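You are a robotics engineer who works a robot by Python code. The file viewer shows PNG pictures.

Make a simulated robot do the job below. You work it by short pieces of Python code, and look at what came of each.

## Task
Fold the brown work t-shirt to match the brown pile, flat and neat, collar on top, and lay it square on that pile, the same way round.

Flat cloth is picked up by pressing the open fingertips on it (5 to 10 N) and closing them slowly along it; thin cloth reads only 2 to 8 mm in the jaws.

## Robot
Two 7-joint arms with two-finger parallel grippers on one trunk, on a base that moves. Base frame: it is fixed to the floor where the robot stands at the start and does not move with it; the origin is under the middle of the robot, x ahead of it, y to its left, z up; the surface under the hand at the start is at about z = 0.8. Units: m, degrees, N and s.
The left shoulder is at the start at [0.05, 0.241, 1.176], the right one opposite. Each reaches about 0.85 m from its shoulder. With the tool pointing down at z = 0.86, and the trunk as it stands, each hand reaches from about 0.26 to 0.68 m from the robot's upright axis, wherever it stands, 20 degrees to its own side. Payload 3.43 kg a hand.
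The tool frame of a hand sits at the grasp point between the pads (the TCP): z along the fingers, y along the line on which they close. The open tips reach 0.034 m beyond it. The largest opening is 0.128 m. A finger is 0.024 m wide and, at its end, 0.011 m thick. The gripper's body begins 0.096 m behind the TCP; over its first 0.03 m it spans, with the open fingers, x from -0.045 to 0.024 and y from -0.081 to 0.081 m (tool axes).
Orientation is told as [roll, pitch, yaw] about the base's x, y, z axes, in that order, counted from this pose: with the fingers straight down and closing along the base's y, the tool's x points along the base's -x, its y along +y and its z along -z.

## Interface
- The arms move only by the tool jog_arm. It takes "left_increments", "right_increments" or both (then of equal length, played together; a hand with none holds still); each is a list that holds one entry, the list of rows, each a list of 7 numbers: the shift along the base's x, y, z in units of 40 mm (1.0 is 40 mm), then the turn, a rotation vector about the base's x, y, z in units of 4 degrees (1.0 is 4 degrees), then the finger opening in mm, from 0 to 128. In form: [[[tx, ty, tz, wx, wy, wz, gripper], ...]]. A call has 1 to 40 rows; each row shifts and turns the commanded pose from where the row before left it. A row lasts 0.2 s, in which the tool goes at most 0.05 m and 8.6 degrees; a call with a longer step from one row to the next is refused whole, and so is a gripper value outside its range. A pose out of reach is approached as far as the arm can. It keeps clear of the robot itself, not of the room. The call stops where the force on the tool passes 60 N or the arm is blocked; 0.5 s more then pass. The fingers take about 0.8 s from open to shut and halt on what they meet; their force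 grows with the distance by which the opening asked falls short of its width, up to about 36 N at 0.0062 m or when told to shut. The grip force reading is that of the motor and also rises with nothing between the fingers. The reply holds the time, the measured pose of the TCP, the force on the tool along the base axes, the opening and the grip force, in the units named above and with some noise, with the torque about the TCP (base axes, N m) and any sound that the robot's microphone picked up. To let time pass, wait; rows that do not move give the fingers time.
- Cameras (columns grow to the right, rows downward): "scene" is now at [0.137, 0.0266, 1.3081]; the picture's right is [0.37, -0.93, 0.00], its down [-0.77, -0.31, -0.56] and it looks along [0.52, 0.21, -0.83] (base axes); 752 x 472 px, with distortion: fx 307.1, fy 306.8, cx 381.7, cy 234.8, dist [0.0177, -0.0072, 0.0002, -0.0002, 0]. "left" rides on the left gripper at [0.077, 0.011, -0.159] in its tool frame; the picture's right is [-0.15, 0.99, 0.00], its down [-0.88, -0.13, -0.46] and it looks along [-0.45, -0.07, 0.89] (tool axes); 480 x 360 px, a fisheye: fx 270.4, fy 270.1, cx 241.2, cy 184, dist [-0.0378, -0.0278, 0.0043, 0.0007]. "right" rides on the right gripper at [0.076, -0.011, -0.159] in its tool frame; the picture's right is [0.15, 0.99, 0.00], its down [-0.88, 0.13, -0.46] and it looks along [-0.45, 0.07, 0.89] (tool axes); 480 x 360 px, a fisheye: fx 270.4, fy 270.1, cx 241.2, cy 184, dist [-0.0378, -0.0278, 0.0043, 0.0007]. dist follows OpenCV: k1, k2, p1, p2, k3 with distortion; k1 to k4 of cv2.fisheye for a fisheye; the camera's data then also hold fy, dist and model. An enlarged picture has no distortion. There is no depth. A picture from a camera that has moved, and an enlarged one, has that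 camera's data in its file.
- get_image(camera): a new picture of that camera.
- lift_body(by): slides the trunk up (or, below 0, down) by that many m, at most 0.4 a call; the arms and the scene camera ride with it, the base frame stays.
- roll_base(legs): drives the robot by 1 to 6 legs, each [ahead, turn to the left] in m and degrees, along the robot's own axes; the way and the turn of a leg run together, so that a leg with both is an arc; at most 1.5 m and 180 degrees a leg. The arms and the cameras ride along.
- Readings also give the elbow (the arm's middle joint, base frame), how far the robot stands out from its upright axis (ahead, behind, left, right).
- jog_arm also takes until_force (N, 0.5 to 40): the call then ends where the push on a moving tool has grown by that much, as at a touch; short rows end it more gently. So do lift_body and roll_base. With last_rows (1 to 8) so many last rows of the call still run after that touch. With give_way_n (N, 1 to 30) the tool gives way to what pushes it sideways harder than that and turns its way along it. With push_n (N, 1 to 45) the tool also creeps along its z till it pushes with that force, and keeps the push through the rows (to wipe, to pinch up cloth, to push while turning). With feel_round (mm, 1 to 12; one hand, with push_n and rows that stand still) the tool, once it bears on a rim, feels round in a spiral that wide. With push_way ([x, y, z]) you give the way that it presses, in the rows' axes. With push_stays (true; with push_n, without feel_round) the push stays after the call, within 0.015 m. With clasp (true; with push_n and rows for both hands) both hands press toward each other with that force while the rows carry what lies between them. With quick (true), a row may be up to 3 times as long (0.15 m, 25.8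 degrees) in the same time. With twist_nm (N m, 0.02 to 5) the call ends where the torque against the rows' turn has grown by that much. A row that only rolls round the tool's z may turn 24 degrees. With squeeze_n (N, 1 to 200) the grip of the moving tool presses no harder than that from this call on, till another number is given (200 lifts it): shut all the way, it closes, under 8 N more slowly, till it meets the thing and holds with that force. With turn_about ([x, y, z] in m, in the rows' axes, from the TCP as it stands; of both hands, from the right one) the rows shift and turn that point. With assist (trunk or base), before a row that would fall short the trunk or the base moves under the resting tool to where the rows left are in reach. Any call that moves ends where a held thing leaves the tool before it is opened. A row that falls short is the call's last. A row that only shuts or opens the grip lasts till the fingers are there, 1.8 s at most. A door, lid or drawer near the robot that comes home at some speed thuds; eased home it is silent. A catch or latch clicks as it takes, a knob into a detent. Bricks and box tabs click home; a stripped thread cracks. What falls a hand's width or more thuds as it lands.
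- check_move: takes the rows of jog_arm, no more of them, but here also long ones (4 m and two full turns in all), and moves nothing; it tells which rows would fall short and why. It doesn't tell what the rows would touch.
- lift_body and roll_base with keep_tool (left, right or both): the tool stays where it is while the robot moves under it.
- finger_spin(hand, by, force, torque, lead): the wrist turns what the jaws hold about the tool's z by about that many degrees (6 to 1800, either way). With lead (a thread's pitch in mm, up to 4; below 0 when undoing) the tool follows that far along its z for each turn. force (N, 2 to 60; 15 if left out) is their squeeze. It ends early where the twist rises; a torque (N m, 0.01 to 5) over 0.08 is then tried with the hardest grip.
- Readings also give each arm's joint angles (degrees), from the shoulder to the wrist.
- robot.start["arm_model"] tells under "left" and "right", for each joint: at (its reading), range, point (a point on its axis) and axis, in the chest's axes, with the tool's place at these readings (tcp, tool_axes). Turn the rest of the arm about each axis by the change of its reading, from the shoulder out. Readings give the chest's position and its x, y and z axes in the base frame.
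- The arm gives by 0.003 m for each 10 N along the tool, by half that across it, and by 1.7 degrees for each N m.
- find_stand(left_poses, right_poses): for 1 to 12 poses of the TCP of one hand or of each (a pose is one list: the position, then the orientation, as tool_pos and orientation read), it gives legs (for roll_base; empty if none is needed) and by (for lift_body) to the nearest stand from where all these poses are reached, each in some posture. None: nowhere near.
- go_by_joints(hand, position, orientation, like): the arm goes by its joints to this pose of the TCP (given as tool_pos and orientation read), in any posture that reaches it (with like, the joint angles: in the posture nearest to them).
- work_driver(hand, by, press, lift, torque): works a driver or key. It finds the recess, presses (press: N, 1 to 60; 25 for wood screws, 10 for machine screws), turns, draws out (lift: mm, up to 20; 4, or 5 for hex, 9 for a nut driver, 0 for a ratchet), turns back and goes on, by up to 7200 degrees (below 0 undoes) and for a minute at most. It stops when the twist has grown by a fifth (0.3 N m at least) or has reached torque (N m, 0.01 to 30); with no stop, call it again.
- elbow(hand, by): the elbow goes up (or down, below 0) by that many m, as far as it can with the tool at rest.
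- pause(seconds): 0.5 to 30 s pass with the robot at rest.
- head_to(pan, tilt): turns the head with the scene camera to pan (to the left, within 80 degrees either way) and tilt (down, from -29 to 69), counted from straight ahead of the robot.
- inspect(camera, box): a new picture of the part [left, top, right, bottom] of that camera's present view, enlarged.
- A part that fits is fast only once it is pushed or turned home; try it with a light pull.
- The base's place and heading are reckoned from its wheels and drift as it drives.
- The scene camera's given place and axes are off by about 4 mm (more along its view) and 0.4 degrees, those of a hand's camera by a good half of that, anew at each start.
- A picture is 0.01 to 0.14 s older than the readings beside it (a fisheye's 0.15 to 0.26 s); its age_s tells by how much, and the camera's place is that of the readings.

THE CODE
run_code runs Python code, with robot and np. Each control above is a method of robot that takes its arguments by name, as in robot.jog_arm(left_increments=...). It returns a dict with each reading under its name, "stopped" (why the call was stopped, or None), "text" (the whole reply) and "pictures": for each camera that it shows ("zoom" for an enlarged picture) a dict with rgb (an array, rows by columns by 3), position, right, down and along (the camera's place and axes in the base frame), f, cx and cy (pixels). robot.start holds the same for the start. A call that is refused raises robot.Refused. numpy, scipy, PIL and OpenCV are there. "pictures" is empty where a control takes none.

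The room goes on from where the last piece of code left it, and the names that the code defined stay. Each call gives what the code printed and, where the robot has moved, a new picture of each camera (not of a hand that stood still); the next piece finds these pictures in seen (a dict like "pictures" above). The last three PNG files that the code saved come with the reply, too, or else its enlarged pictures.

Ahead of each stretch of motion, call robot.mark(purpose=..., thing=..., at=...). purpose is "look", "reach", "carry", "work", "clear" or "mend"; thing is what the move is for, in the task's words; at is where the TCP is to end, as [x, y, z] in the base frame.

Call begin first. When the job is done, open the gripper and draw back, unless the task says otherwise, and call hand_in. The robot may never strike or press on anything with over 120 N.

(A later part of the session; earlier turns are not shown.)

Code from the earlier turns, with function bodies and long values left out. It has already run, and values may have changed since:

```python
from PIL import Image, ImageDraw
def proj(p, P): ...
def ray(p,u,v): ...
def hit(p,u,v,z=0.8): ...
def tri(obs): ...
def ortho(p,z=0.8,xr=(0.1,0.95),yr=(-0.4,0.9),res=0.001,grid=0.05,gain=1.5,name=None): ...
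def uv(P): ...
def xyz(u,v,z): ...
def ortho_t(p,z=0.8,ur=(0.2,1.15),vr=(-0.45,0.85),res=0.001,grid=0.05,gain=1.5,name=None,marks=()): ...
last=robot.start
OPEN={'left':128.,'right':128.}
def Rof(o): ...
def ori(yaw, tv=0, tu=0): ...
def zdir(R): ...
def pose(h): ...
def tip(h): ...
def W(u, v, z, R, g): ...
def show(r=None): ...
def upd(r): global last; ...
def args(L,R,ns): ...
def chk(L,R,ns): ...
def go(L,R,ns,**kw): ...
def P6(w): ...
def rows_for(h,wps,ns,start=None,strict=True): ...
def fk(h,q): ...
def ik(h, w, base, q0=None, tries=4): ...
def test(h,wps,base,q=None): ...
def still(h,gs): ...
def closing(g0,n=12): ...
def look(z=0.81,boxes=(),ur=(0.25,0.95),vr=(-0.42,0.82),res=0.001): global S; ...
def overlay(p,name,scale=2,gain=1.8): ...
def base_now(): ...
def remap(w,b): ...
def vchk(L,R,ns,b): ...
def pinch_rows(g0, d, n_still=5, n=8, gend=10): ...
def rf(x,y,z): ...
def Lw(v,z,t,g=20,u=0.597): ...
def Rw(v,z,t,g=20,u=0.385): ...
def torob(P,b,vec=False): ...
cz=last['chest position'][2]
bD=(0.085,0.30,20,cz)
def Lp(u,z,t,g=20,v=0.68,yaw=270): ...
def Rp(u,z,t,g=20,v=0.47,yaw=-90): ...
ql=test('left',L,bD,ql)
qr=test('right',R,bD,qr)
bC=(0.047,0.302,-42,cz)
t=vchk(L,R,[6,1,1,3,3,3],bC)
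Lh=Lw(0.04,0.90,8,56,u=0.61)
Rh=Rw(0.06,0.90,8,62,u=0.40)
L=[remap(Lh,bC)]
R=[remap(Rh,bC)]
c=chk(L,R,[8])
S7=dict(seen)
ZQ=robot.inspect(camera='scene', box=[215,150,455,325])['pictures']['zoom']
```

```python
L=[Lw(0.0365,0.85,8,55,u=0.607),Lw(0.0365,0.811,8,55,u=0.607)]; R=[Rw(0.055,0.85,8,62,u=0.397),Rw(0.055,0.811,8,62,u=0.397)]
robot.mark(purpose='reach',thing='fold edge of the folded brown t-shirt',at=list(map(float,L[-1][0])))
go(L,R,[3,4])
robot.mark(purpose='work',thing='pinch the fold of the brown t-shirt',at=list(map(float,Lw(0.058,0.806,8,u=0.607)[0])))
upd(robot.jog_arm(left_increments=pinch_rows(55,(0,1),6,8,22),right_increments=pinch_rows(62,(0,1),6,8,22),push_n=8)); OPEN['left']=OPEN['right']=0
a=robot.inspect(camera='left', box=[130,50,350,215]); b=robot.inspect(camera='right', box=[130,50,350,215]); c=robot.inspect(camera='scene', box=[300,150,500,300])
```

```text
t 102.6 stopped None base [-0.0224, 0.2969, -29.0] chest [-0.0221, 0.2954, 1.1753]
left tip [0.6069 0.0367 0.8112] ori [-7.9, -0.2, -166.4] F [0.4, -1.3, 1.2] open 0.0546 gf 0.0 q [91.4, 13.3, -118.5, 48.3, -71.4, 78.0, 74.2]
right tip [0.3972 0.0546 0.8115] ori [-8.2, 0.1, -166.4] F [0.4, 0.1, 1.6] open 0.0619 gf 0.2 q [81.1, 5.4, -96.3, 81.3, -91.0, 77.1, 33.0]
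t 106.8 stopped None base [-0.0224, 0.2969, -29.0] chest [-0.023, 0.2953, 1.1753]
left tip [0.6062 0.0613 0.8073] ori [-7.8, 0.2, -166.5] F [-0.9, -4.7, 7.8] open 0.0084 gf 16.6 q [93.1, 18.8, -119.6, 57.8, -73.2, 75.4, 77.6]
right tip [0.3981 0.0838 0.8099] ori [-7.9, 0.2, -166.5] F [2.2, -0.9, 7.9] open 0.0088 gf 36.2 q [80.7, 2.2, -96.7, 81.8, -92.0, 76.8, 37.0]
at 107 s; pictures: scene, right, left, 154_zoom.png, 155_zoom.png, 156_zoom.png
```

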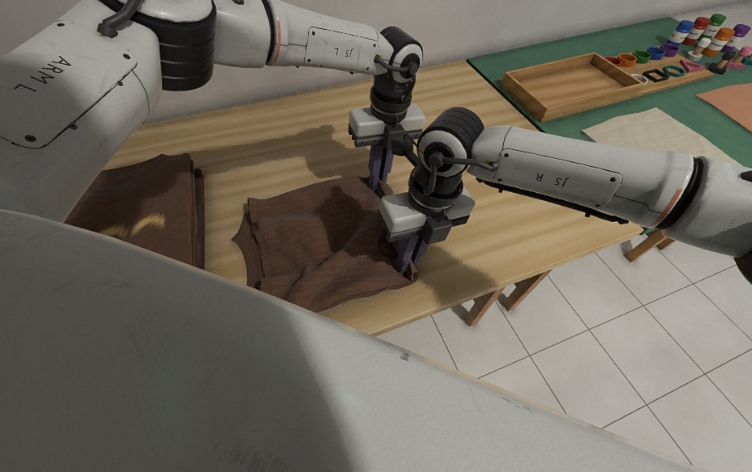

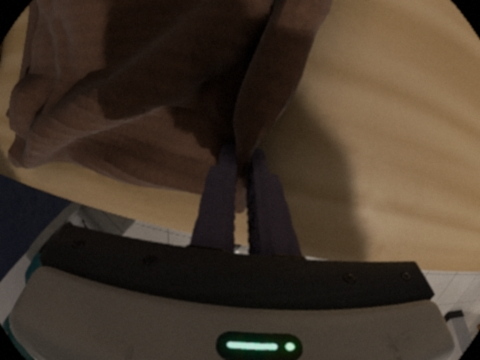

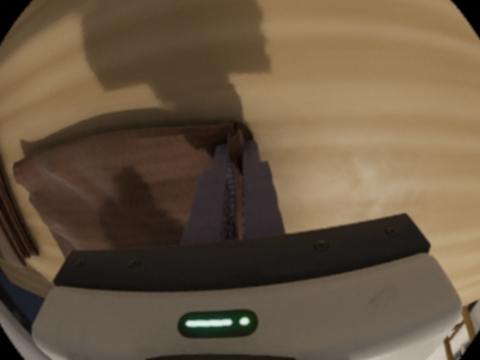

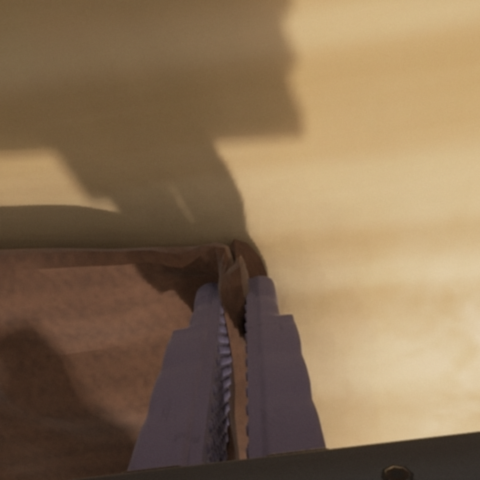

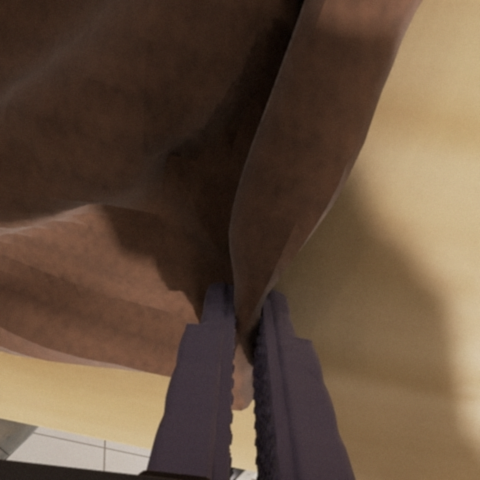

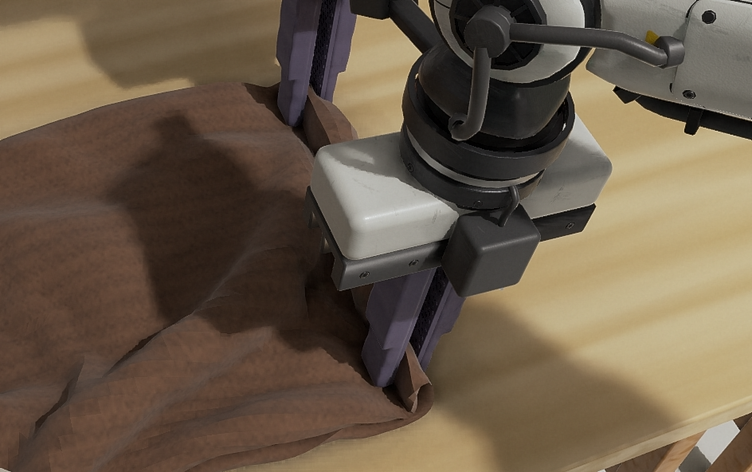

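```python
L=[Lw(0.072,0.86,7,0,u=0.606),Lw(0.105,0.97,5,0,u=0.607)]; R=[Rw(0.09,0.86,8,0,u=0.398),Rw(0.12,0.965,8,0,u=0.397)]
robot.mark(purpose='carry',thing='folded brown t-shirt to the brown pile',at=list(map(float,L[-1][0])))
go(L,R,[4,4])
c=robot.inspect(camera='scene', box=[200,90,480,330]); a=robot.inspect(camera='left', box=[40,60,340,285]); b=robot.inspect(camera='right', box=[60,0,360,225])
```

```text
t 109.2 stopped None base [-0.0224, 0.2969, -29.0] chest [-0.0218, 0.2953, 1.1752]
left tip [0.6076 0.107  0.9663] ori [-5.2, -0.2, -166.2] F [0.3, -1.4, 0.3] open 0.0082 gf 15.4 q [111.5, 32.6, -115.0, 75.4, -69.8, 87.8, 80.4]
right tip [0.3964 0.1212 0.9609] ori [-8.1, -0.1, -166.0] F [1.0, 0.2, -0.8] open 0.0084 gf 36.2 q [94.3, -1.4, -85.2, 84.6, -80.2, 89.6, 43.5]
at 109 s; pictures: scene, right, left, 159_zoom.png, 160_zoom.png, 161_zoom.png
```

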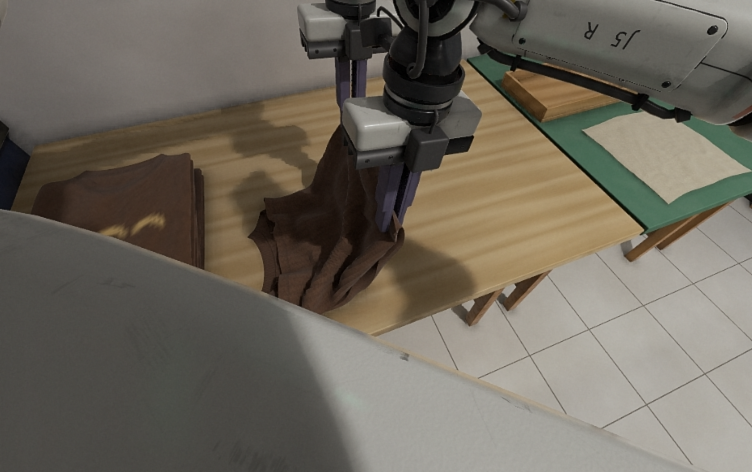

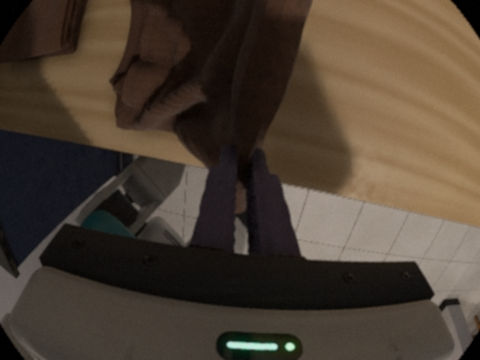

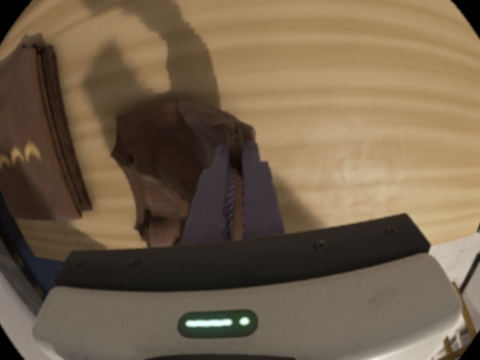

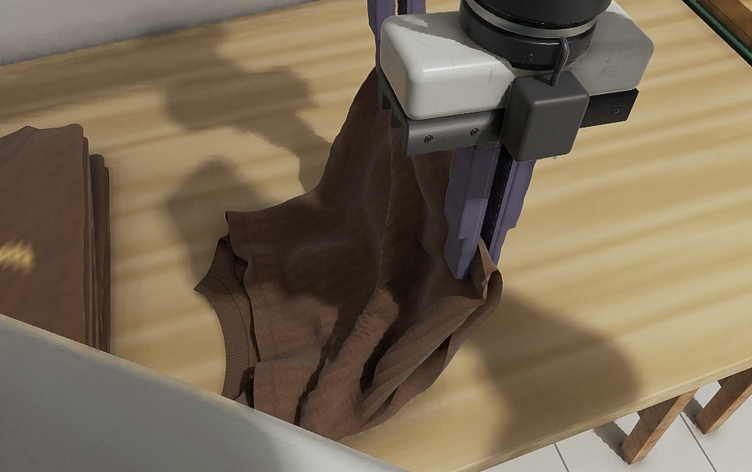

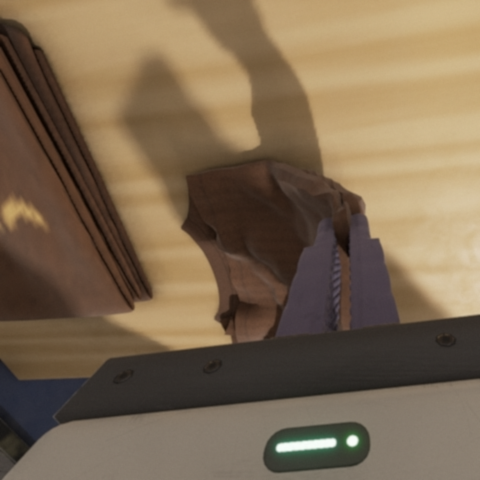

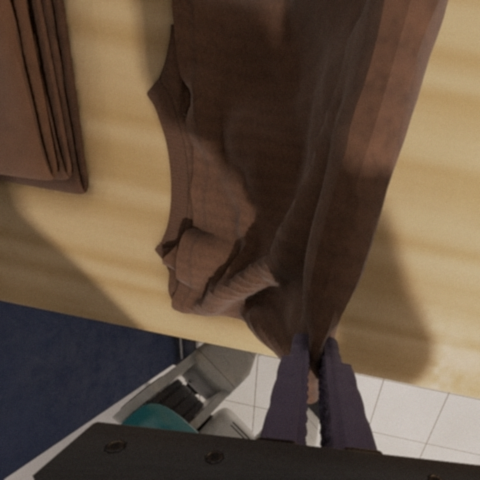

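```python
bD=(0.086,0.286,20,last['chest position'][2])
Lc=remap(Lp(0.60,1.25,30,0,v=0.678),bD); Rc=remap(Rp(0.60,1.25,30,0,v=0.468),bD)
print(uv(Lc[0]+0.034*zdir(Lc[1])),uv(Rc[0]+0.034*zdir(Rc[1])))
L=[Lw(0.125,1.10,2,0,u=0.608),Lw(0.125,1.205,-3,0,u=0.608),Lc]; R=[Rw(0.13,1.095,8,0,u=0.398),Rw(0.125,1.20,5,0,u=0.398),Rc]
ns=[5,4,10]
a=args(L,R,ns)
pl=np.cumsum(np.array(a['left_increments'][0])[:,:3]*0.04,0)+pose('left')[0]; pr=np.cumsum(np.array(a['right_increments'][0])[:,:3]*0.04,0)+pose('right')[0]
print(np.round(np.linalg.norm(pl-pr,axis=1),3))
c=chk(L,R,ns)
```

```text
[0.6326 0.0168 1.25  ] [ 0.446  -0.0795  1.25  ]
[0.211 0.211 0.211 0.21  0.21  0.21  0.21  0.21  0.21  0.21  0.208 0.207
 0.206 0.205 0.205 0.206 0.208 0.209 0.21 ]
every row is in reach
at 109 s; pictures: scene
```

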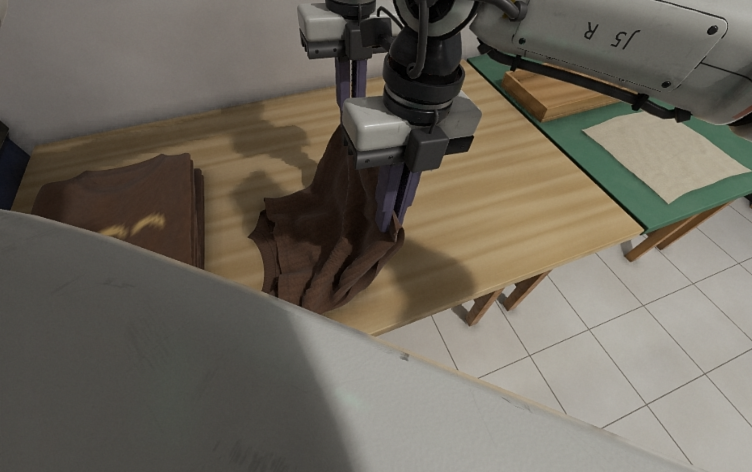

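```python
robot.mark(purpose='carry',thing='folded brown t-shirt to the brown pile',at=list(map(float,Lc[0])))
go(L,R,ns)
c=robot.inspect(camera='scene', box=[250,0,600,260])
```

```text
t 113.7 stopped None base [-0.0224, 0.297, -29.0] chest [-0.0219, 0.2956, 1.1752]
left tip [0.6332 0.0175 1.2507] ori [30.2, 0.1, -139.0] F [-0.4, -0.4, 0.3] open 0.008 gf 14.5 q [133.3, 30.9, -105.5, 65.0, -67.0, 83.2, 104.1]
right tip [ 0.4459 -0.0796  1.2489] ori [30.2, 0.1, -139.1] F [1.0, -1.0, -0.4] open 0.0084 gf 36.3 q [133.8, -3.1, -97.1, 56.7, -78.2, 100.2, -13.8]
at 114 s; pictures: scene, right, left, 166_zoom.png
```

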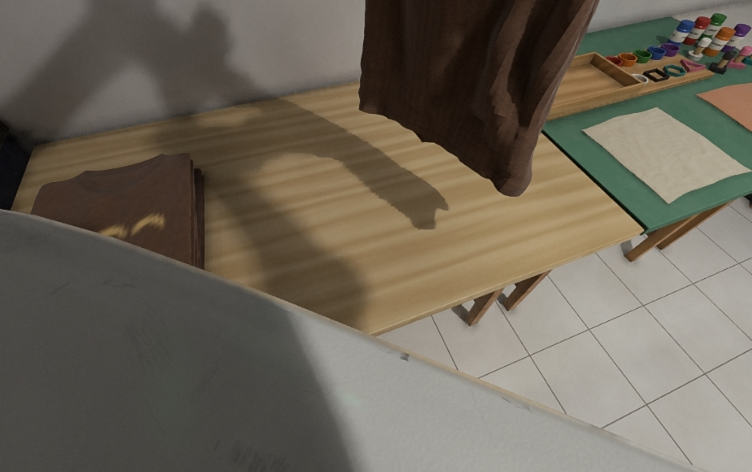

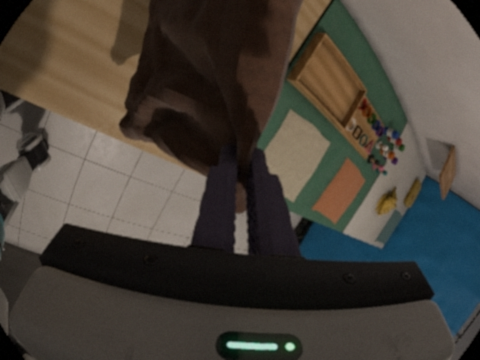

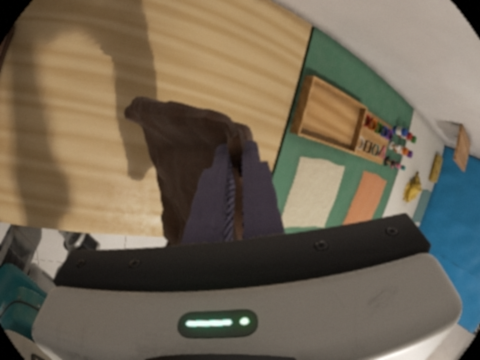

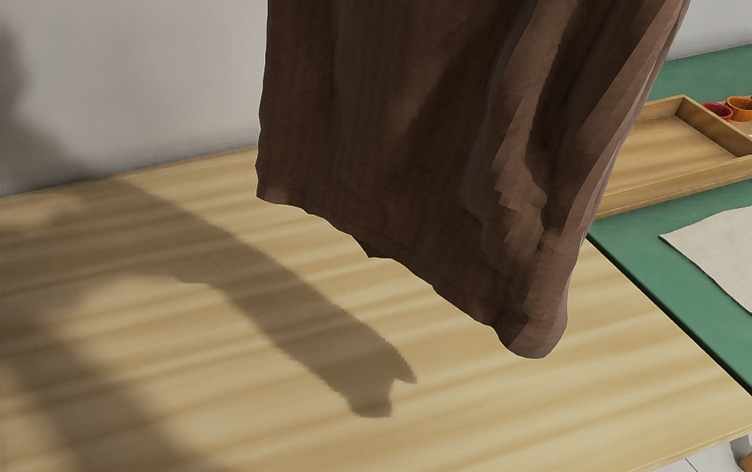

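```python
S8=dict(seen)
def on_hang(p,u,v,off=0.0):
    a=xyz(*tip('left')); b=xyz(*tip('right')); e=(a-b); e[2]=0; e/=np.linalg.norm(e); n=np.array([e[1],-e[0],0])
    d=ray(p,u,v); t=((a+off*n-p['position'])@n)/(d@n); X=p['position']+t*d
    return np.array([(X-(a+b)/2)@e,X[2]])
for px in [(359,108),(422,141),(497,187),(517,196),(532,178)]:
    print(px,on_hang(S8['scene'],*px,off=-0.02),on_hang(S8['scene'],*px,off=0.01))
X,e=tri([(S8['scene'],359,108),(S8['left'],126,110)]); print(uv(X),e)
X,e=tri([(S8['scene'],512,195),(S8['right'],121,127)]); print(uv(X),e)
```

```text
(359, 108) [0.1742 0.9537] [0.2056 0.9252]
(422, 141) [0.0217 0.957 ] [0.0408 0.9288]
(497, 187) [-0.1285  0.9476] [-0.1214  0.9186]
(517, 196) [-0.1616  0.9511] [-0.1573  0.9224]
(532, 178) [-0.1677  0.9936] [-0.1638  0.9684]
[0.6389 0.0801 0.9853] [0.00030046294100084353, 0.0003004629410008205]
[ 0.3728 -0.0489  0.9838] [0.005163733591202187, 0.005163733591202139]
at 114 s; pictures: none, as the robot has not moved
```

```python
robot.mark(purpose='carry',thing='folded brown t-shirt to the brown pile',at=list(map(float,Lp(0.60,1.25,30,0,v=0.678)[0])))
r=upd(robot.roll_base(legs=[[0.04,62.7]])); print(base_now())
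look(z=0.848,ur=(0.28,0.98),vr=(0.25,0.95),res=0.0008,boxes=[(200,40,560,330)])
```

```text
t 118.8 stopped None base [0.0136, 0.2968, 32.7] chest [0.0159, 0.2961, 1.1754]
left tip [0.607  0.6651 1.25  ] ori [30.1, 0.1, -77.2] F [0.4, -1.5, 1.2] open 0.008 gf 14.5 q [134.4, 30.4, -107.8, 65.0, -65.5, 82.1, 104.1]
right tip [0.6023 0.4545 1.2492] ori [29.9, -0.3, -77.7] F [0.1, -0.5, 0.4] open 0.0082 gf 36.0 q [133.7, -3.5, -97.2, 55.9, -78.1, 100.7, -14.4]
(np.float64(0.08350662978424361), np.float64(0.285134780028809), np.float64(19.0), 1.1754)
at 120 s; pictures: scene, right, left, t_scene.png, z0.png
```

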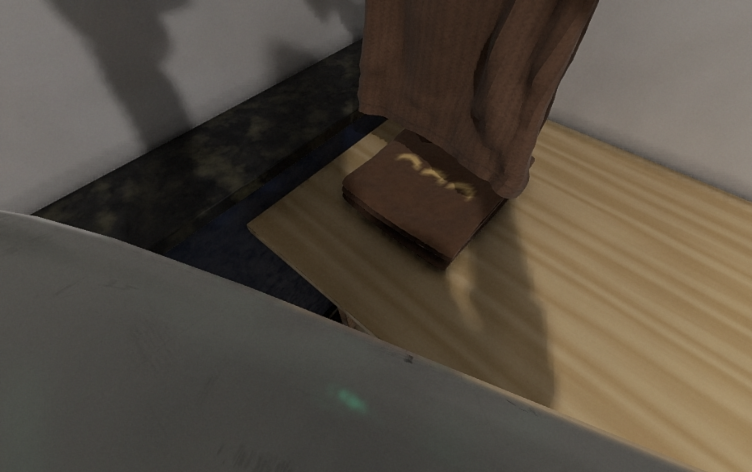

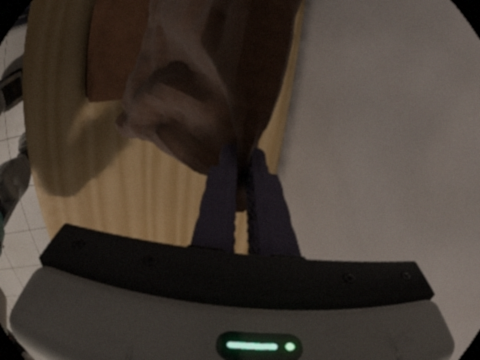

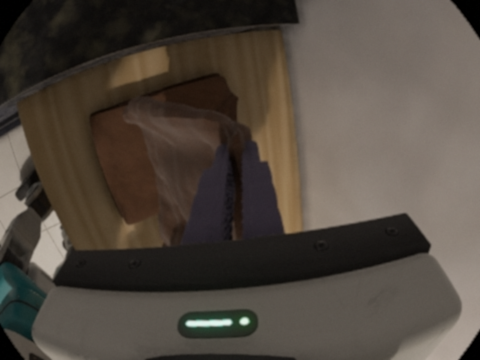

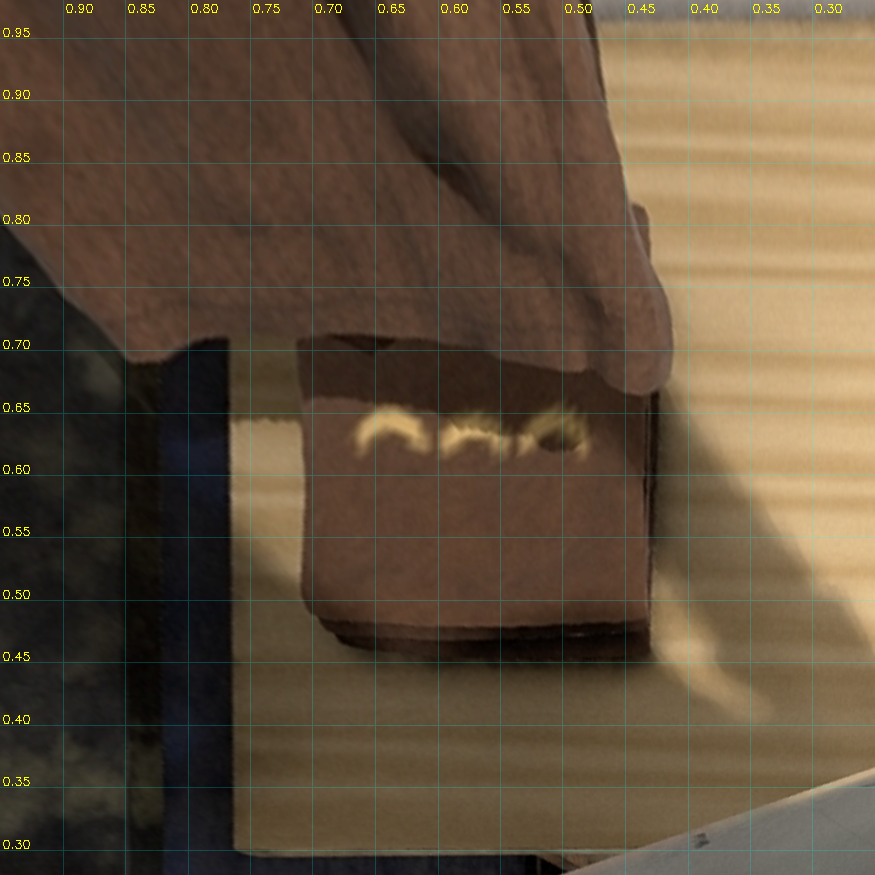

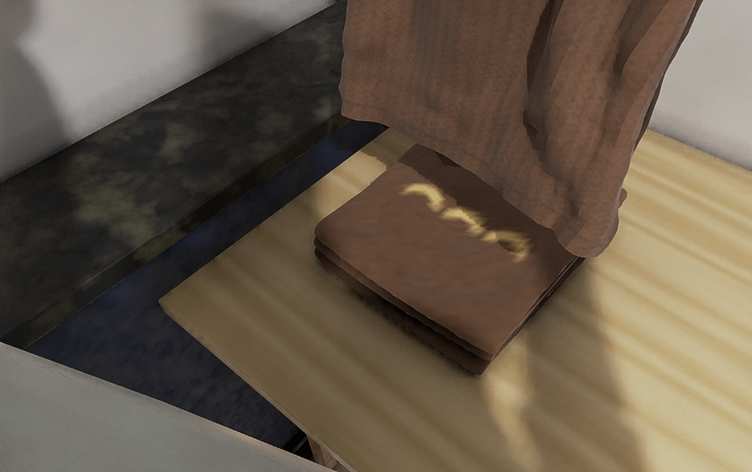

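```python
L=[Lp(0.74,1.23,52,0,v=0.675),Lp(0.85,1.175,72,0,v=0.678)]; R=[Rp(0.74,1.225,52,0,v=0.465),Rp(0.853,1.168,72,0,v=0.468)]
ns=[6,7]
c=chk(L,R,ns)
if 'every row is in reach' in c['text']:
    robot.mark(purpose='carry',thing='folded brown t-shirt onto the brown pile',at=list(map(float,L[-1][0])))
    go(L,R,ns)
    S9={k:robot.get_image(camera=k)['pictures'][k] for k in ('scene','left','right')}
    c=robot.inspect(camera='scene', box=[350,30,600,230]); a=robot.inspect(camera='left', box=[0,20,280,260]); b=robot.inspect(camera='right', box=[0,0,280,240])
```

```text
every row is in reach
t 123.1 stopped None base [0.0136, 0.2968, 32.7] chest [0.0158, 0.2962, 1.1748]
left tip [0.8499 0.6777 1.1745] ori [72.0, 0.0, -76.1] F [2.8, -1.4, -0.9] open 0.0078 gf 14.1 q [109.2, 20.6, -115.1, 53.0, -95.5, 17.6, 122.3]
right tip [0.8526 0.4681 1.1679] ori [72.2, 0.0, -75.9] F [4.2, -1.2, 0.9] open 0.0082 gf 35.6 q [115.6, -4.2, -123.8, 56.3, -124.1, 64.3, 4.6]
at 125 s; pictures: scene, right, left, 177_zoom.png, 178_zoom.png, 179_zoom.png
```

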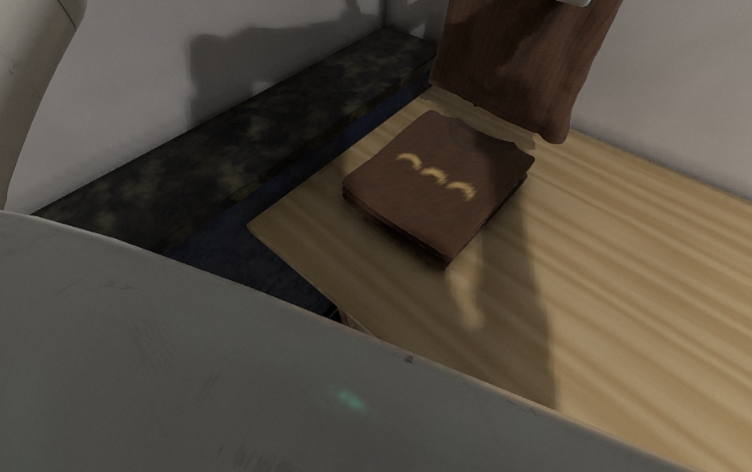

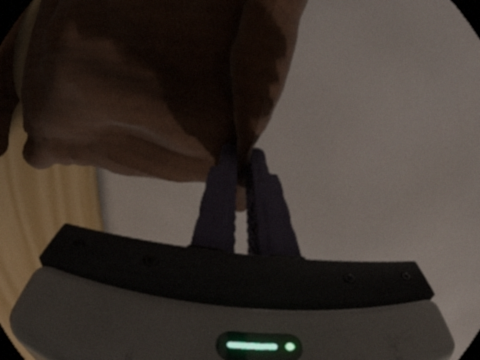

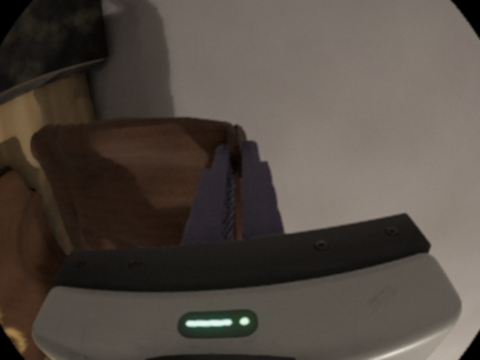

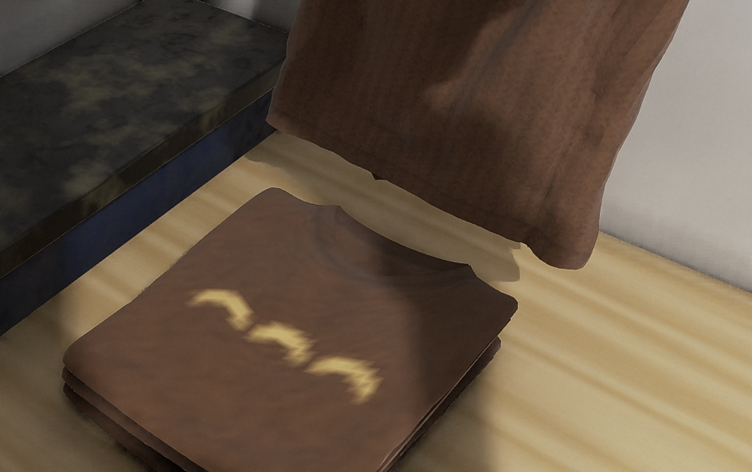

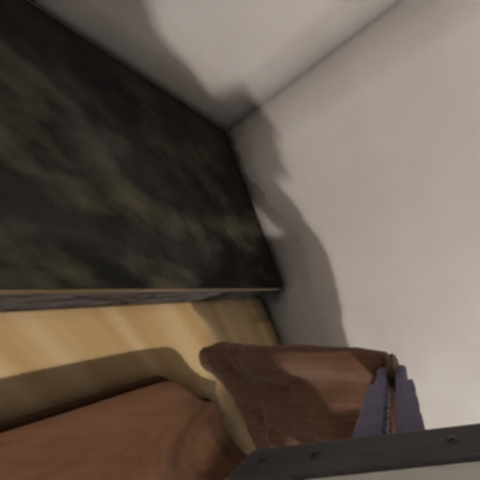

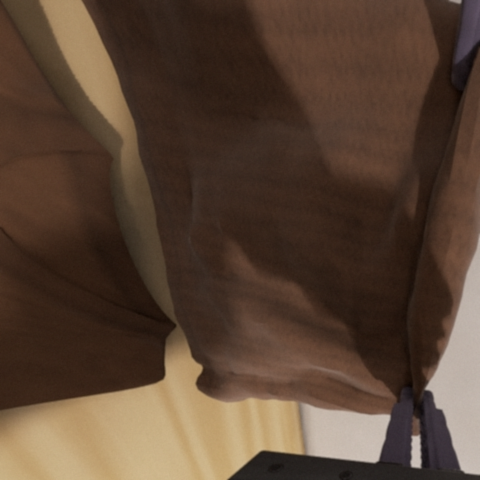

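```python
Zc,Za,Zb=c['pictures']['zoom'],a['pictures']['zoom'],b['pictures']['zoom']
for n,o in dict(hemL=[(Zc,268,122),(Za,201,357)],hemR=[(Zc,575,267),(Zb,200,388)],pileFR=[(Zc,517,298),(Zb,165,378)],pileColR=[(Zc,471,264),(Zb,176,327)],pileColL=[(Zc,338,205),(Zb,108,153),(Za,213,402)],pileFL=[(Zc,273,188),(Za,165,380)]).items():
    X,e=tri(o); print(n,uv(X),np.round(e,4))
for off in (-0.01,0.02,0.05): print(off,on_hang(Zc,378,180,off))
ortho_t(S9['scene'],z=0.848,ur=(0.40,0.95),vr=(0.35,0.85),res=0.0007,name='t_scene.png');
```

```text
hemL [0.8202 0.7265 0.9087] [0.0023 0.0023]
hemR [0.8175 0.4141 0.8927] [0.0089 0.0089]
pileFR [0.7969 0.4334 0.8639] [0.0007 0.0007]
pileColR [0.829  0.4894 0.8519] [0.0007 0.0007]
pileColL [0.8336 0.6412 0.8409] [0.0035 0.0039 0.0041]
pileFL [0.7962 0.7012 0.8564] [0.0029 0.0029]
-0.01 [0.0352 0.8838]
0.02 [0.0468 0.8639]
0.05 [0.0584 0.844 ]
at 125 s; pictures: t_scene.png
```

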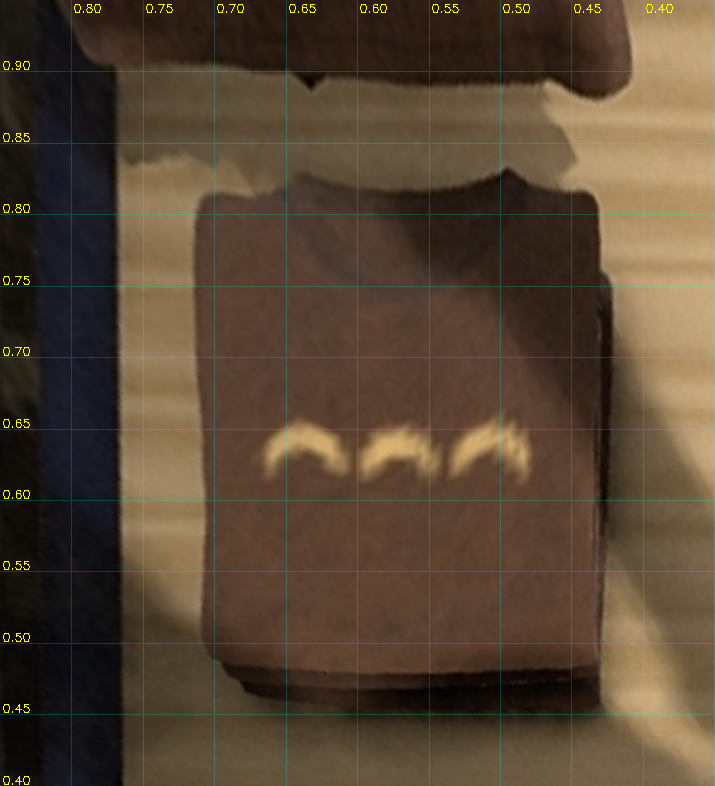

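```python
L=[Lp(0.862,1.113,73,0,v=0.677),Lp(0.775,1.10,62,0,v=0.677),Lp(0.685,1.055,52,0,v=0.677)]
R=[Rp(0.868,1.103,73,0,v=0.467),Rp(0.781,1.092,62,0,v=0.467),Rp(0.693,1.048,52,0,v=0.467)]
ns=[4,6,5]
c=chk(L,R,ns)
if 'every row is in reach' in c['text']:
    robot.mark(purpose='carry',thing='folded brown t-shirt onto the brown pile',at=list(map(float,L[-1][0])))
    go(L,R,ns)
    c=robot.inspect(camera='scene', box=[320,30,600,270]); a=robot.inspect(camera='left', box=[0,20,330,270]); b=robot.inspect(camera='right', box=[0,0,330,250])
```

```text
every row is in reach
t 129.0 stopped None base [0.0136, 0.2968, 32.7] chest [0.0159, 0.2963, 1.1763]
left tip [0.6847 0.6772 1.0555] ori [52.0, -0.1, -76.5] F [1.5, -0.4, -1.0] open 0.0078 gf 14.0 q [116.9, 43.2, -119.8, 94.1, -106.9, 34.7, 136.7]
right tip [0.6934 0.4668 1.0483] ori [52.0, -0.2, -76.7] F [2.7, 1.3, 0.6] open 0.0082 gf 35.7 q [114.7, 0.1, -113.4, 83.5, -114.1, 81.1, 15.8]
at 130 s; pictures: scene, right, left, 183_zoom.png, 184_zoom.png, 185_zoom.png
```

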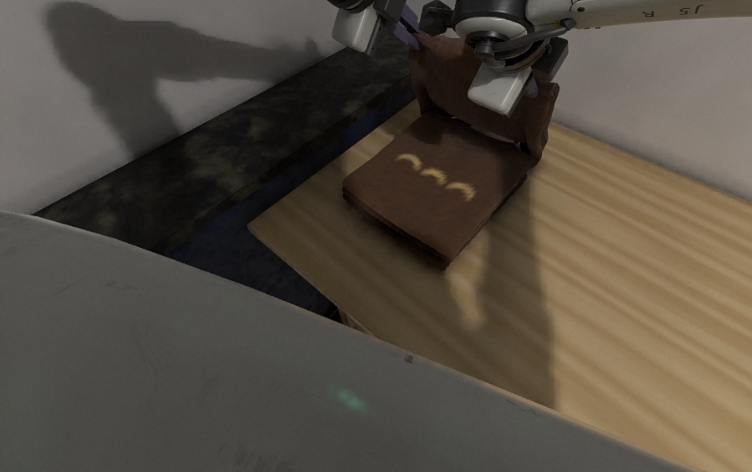

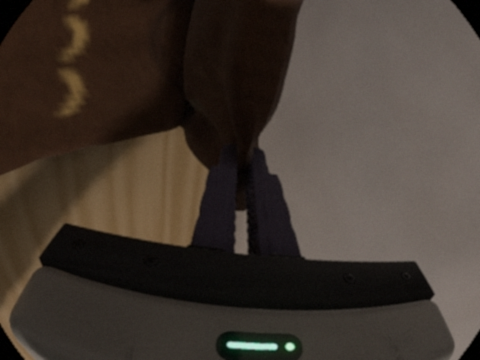

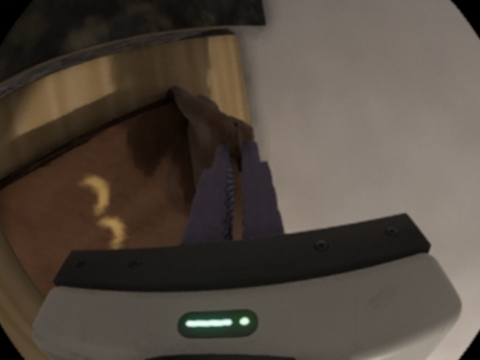

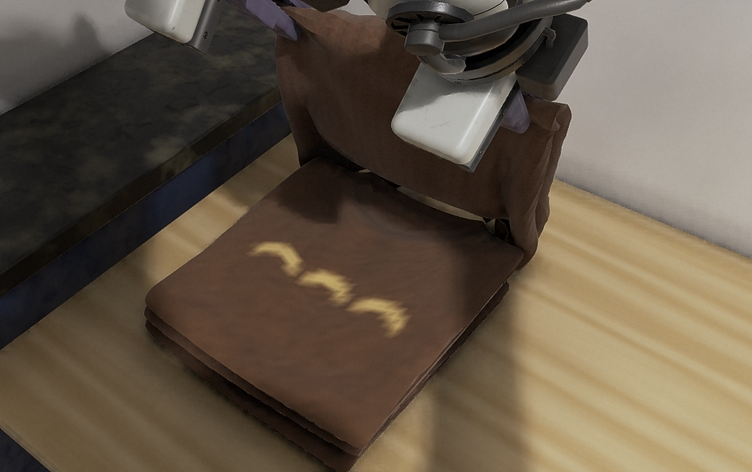

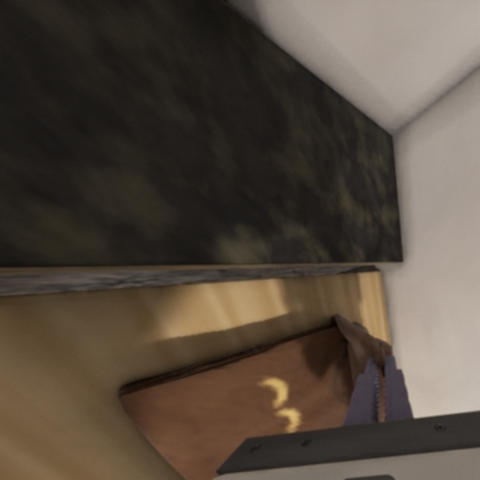

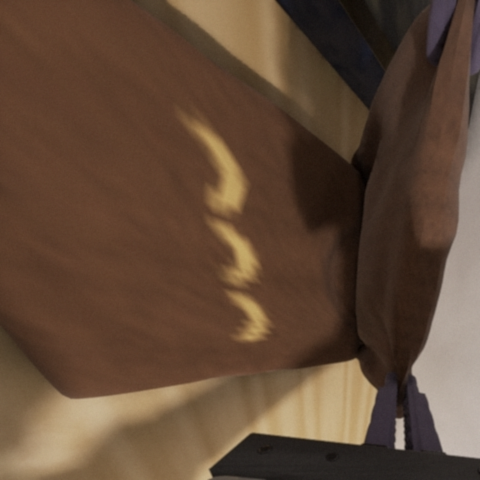

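```python
c=robot.inspect(camera='scene', box=[405,85,565,185])
Image.fromarray(np.clip(c['pictures']['zoom']['rgb']*1.8,0,255).astype(np.uint8)).save('a.png')
b=robot.inspect(camera='right', box=[140,40,320,200]); Image.fromarray(np.clip(b['pictures']['zoom']['rgb']*1.5,0,255).astype(np.uint8)).save('b.png')
a=robot.inspect(camera='left', box=[140,60,280,190]); Image.fromarray(np.clip(a['pictures']['zoom']['rgb']*1.5,0,255).astype(np.uint8)).save('c.png')
```

```text
at 130 s; pictures: a.png, b.png, c.png
```

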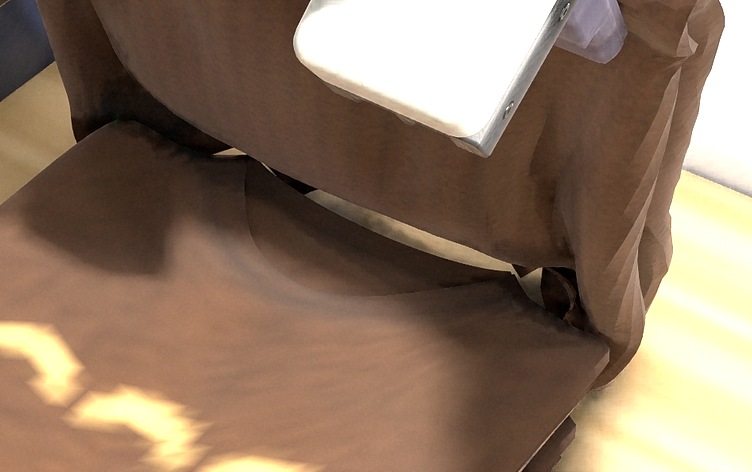

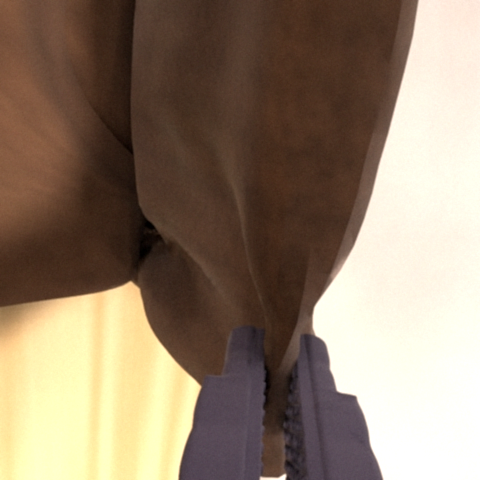

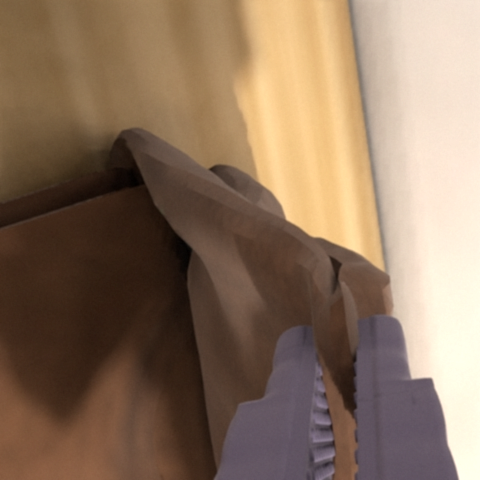

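```python
L=[Lp(0.615,1.04,50,0,v=0.677),Lp(0.555,0.975,50,0,v=0.677),Lp(0.528,0.925,50,0,v=0.677)]
R=[Rp(0.625,1.035,50,0,v=0.467),Rp(0.567,0.972,50,0,v=0.467),Rp(0.54,0.925,50,0,v=0.467)]
ns=[4,4,3]
c=chk(L,R,ns)
if 'every row is in reach' in c['text']:
    robot.mark(purpose='carry',thing='folded brown t-shirt onto the brown pile',at=list(map(float,L[-1][0])))
    go(L,R,ns)
    c=robot.inspect(camera='scene', box=[320,70,570,280]); a=robot.inspect(camera='left', box=[120,20,450,270]); b=robot.inspect(camera='right', box=[100,0,430,250])
```

```text
every row is in reach
t 132.3 stopped None base [0.0136, 0.2968, 32.7] chest [0.0158, 0.2963, 1.1755]
left tip [0.5283 0.677  0.925 ] ori [50.2, 0.2, -76.5] F [0.9, -0.6, -0.3] open 0.0078 gf 14.0 q [97.1, 69.9, -114.5, 125.8, -144.8, 40.7, 154.6]
right tip [0.5399 0.4674 0.9243] ori [49.7, -0.1, -76.2] F [3.3, -0.3, 0.6] open 0.0082 gf 34.9 q [107.3, -12.0, -117.2, 100.4, -116.3, 90.2, 44.8]
at 134 s; pictures: scene, right, left, 192_zoom.png, 193_zoom.png, 194_zoom.png
```

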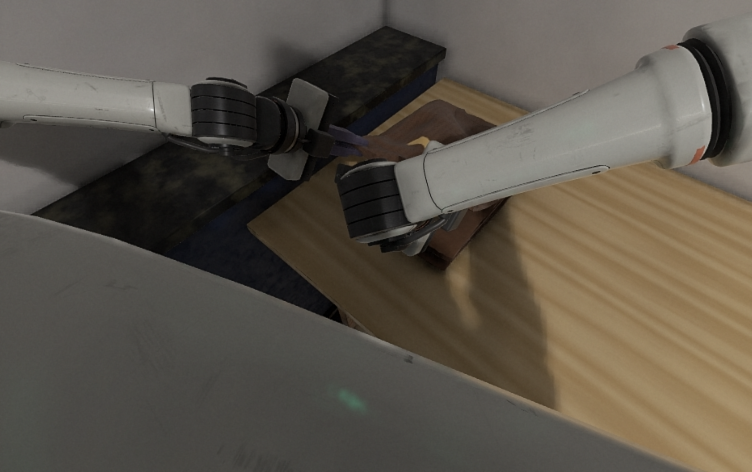

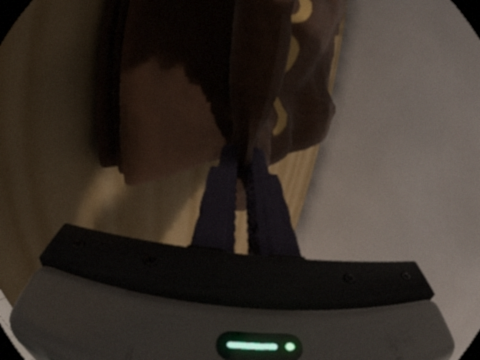

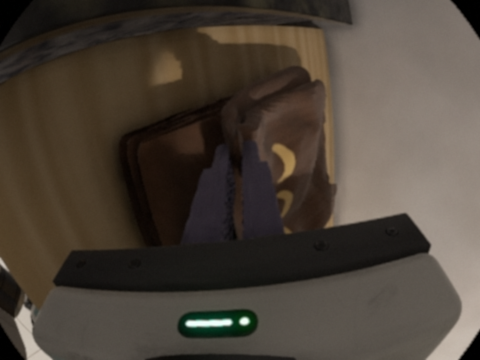

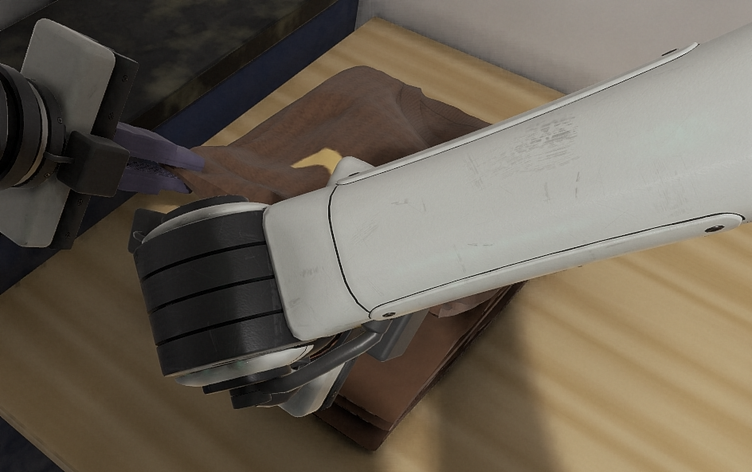

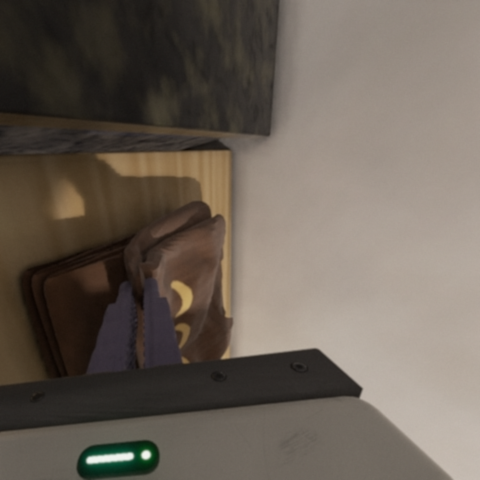

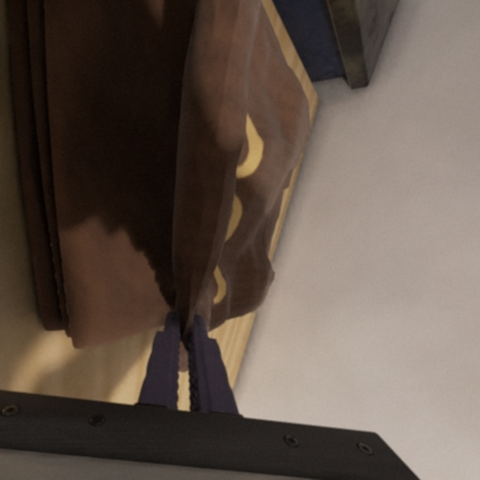

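```python
S10=dict(seen)
Zc=robot.inspect(camera='scene', box=[370,85,520,175])['pictures']['zoom']
Za=robot.inspect(camera='left', box=[200,50,360,240])['pictures']['zoom']
Zb=robot.inspect(camera='right', box=[220,0,380,190])['pictures']['zoom']
for n,z in zip('abc',(Zc,Za,Zb)): Image.fromarray(np.clip(z['rgb']*1.3,0,255).astype(np.uint8)).save(n+'.png')
```

```text
at 138 s; pictures: a.png, b.png, c.png
```

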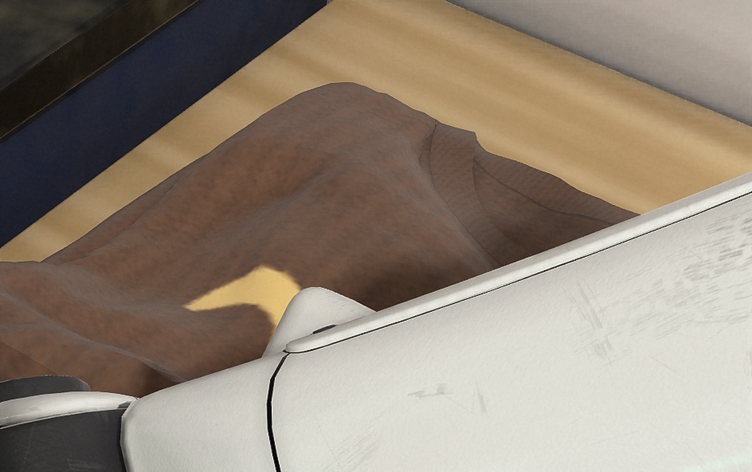

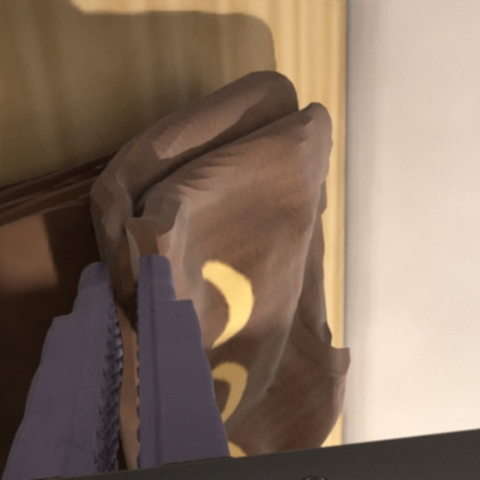

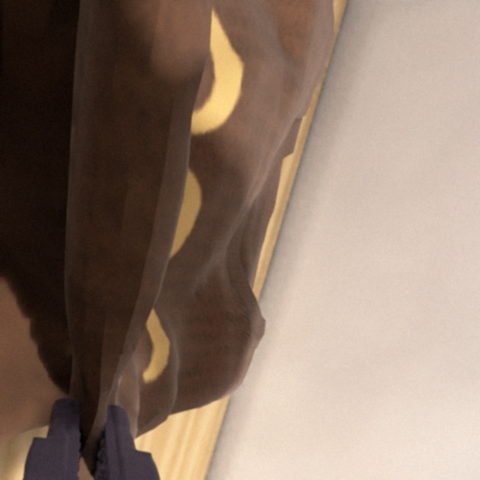

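```python
for n,o in dict(colL=[(Zc,476,133),(Za,349,349),(Zb,294,153)],shL=[(Zc,345,83),(Za,322,105)],logoL=[(Zc,186,307),(Za,203,262),(Zb,212,8)],logoLtop=[(Zc,262,265),(Za,253,290),(Zb,243,70)]).items():
    X,e=tri(o); print(n,uv(X),np.round(e,4))
for z in (0.85,0.87,0.89):
    print(z,'hemL',uv(hit(Za,275,72,z)),'colR',uv(hit(Zb,265,322,z)),'shR',uv(hit(Zb,240,385,z)),'side',uv(hit(Za,150,125,z)))
ortho_t(S10['scene'],z=0.88,ur=(0.40,0.95),vr=(0.35,0.85),res=0.0007,name='t_scene.png',gain=2)
ortho_t(S10['left'],z=0.88,ur=(0.40,0.95),vr=(0.35,0.85),res=0.0007,name='t_left.png',gain=2)
ortho_t(S10['right'],z=0.88,ur=(0.40,0.95),vr=(0.35,0.85),res=0.0007,name='t_right.png',gain=2.5);
```

```text
colL [0.7021 0.5822 0.938 ] [0.0216 0.01   0.0226]
shL [0.829  0.6995 0.8666] [0.0037 0.0037]
logoL [0.6359 0.6457 0.8833] [0.003  0.0032 0.0051]
logoLtop [0.6547 0.625  0.9008] [0.0032 0.0019 0.0022]
0.85 hemL [0.7828 0.7272 0.85  ] colR [0.9433 0.4789 0.85  ] shR [0.9251 0.4073 0.85  ] side [0.6422 0.7181 0.85  ]
0.87 hemL [0.7449 0.7297 0.87  ] colR [0.8846 0.4856 0.87  ] shR [0.8684 0.4216 0.87  ] side [0.6178 0.7215 0.87  ]
0.89 hemL [0.707  0.7322 0.89  ] colR [0.826  0.4923 0.89  ] shR [0.8117 0.4358 0.89  ] side [0.5934 0.7249 0.89  ]
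at 138 s; pictures: t_scene.png, t_left.png, t_right.png
```

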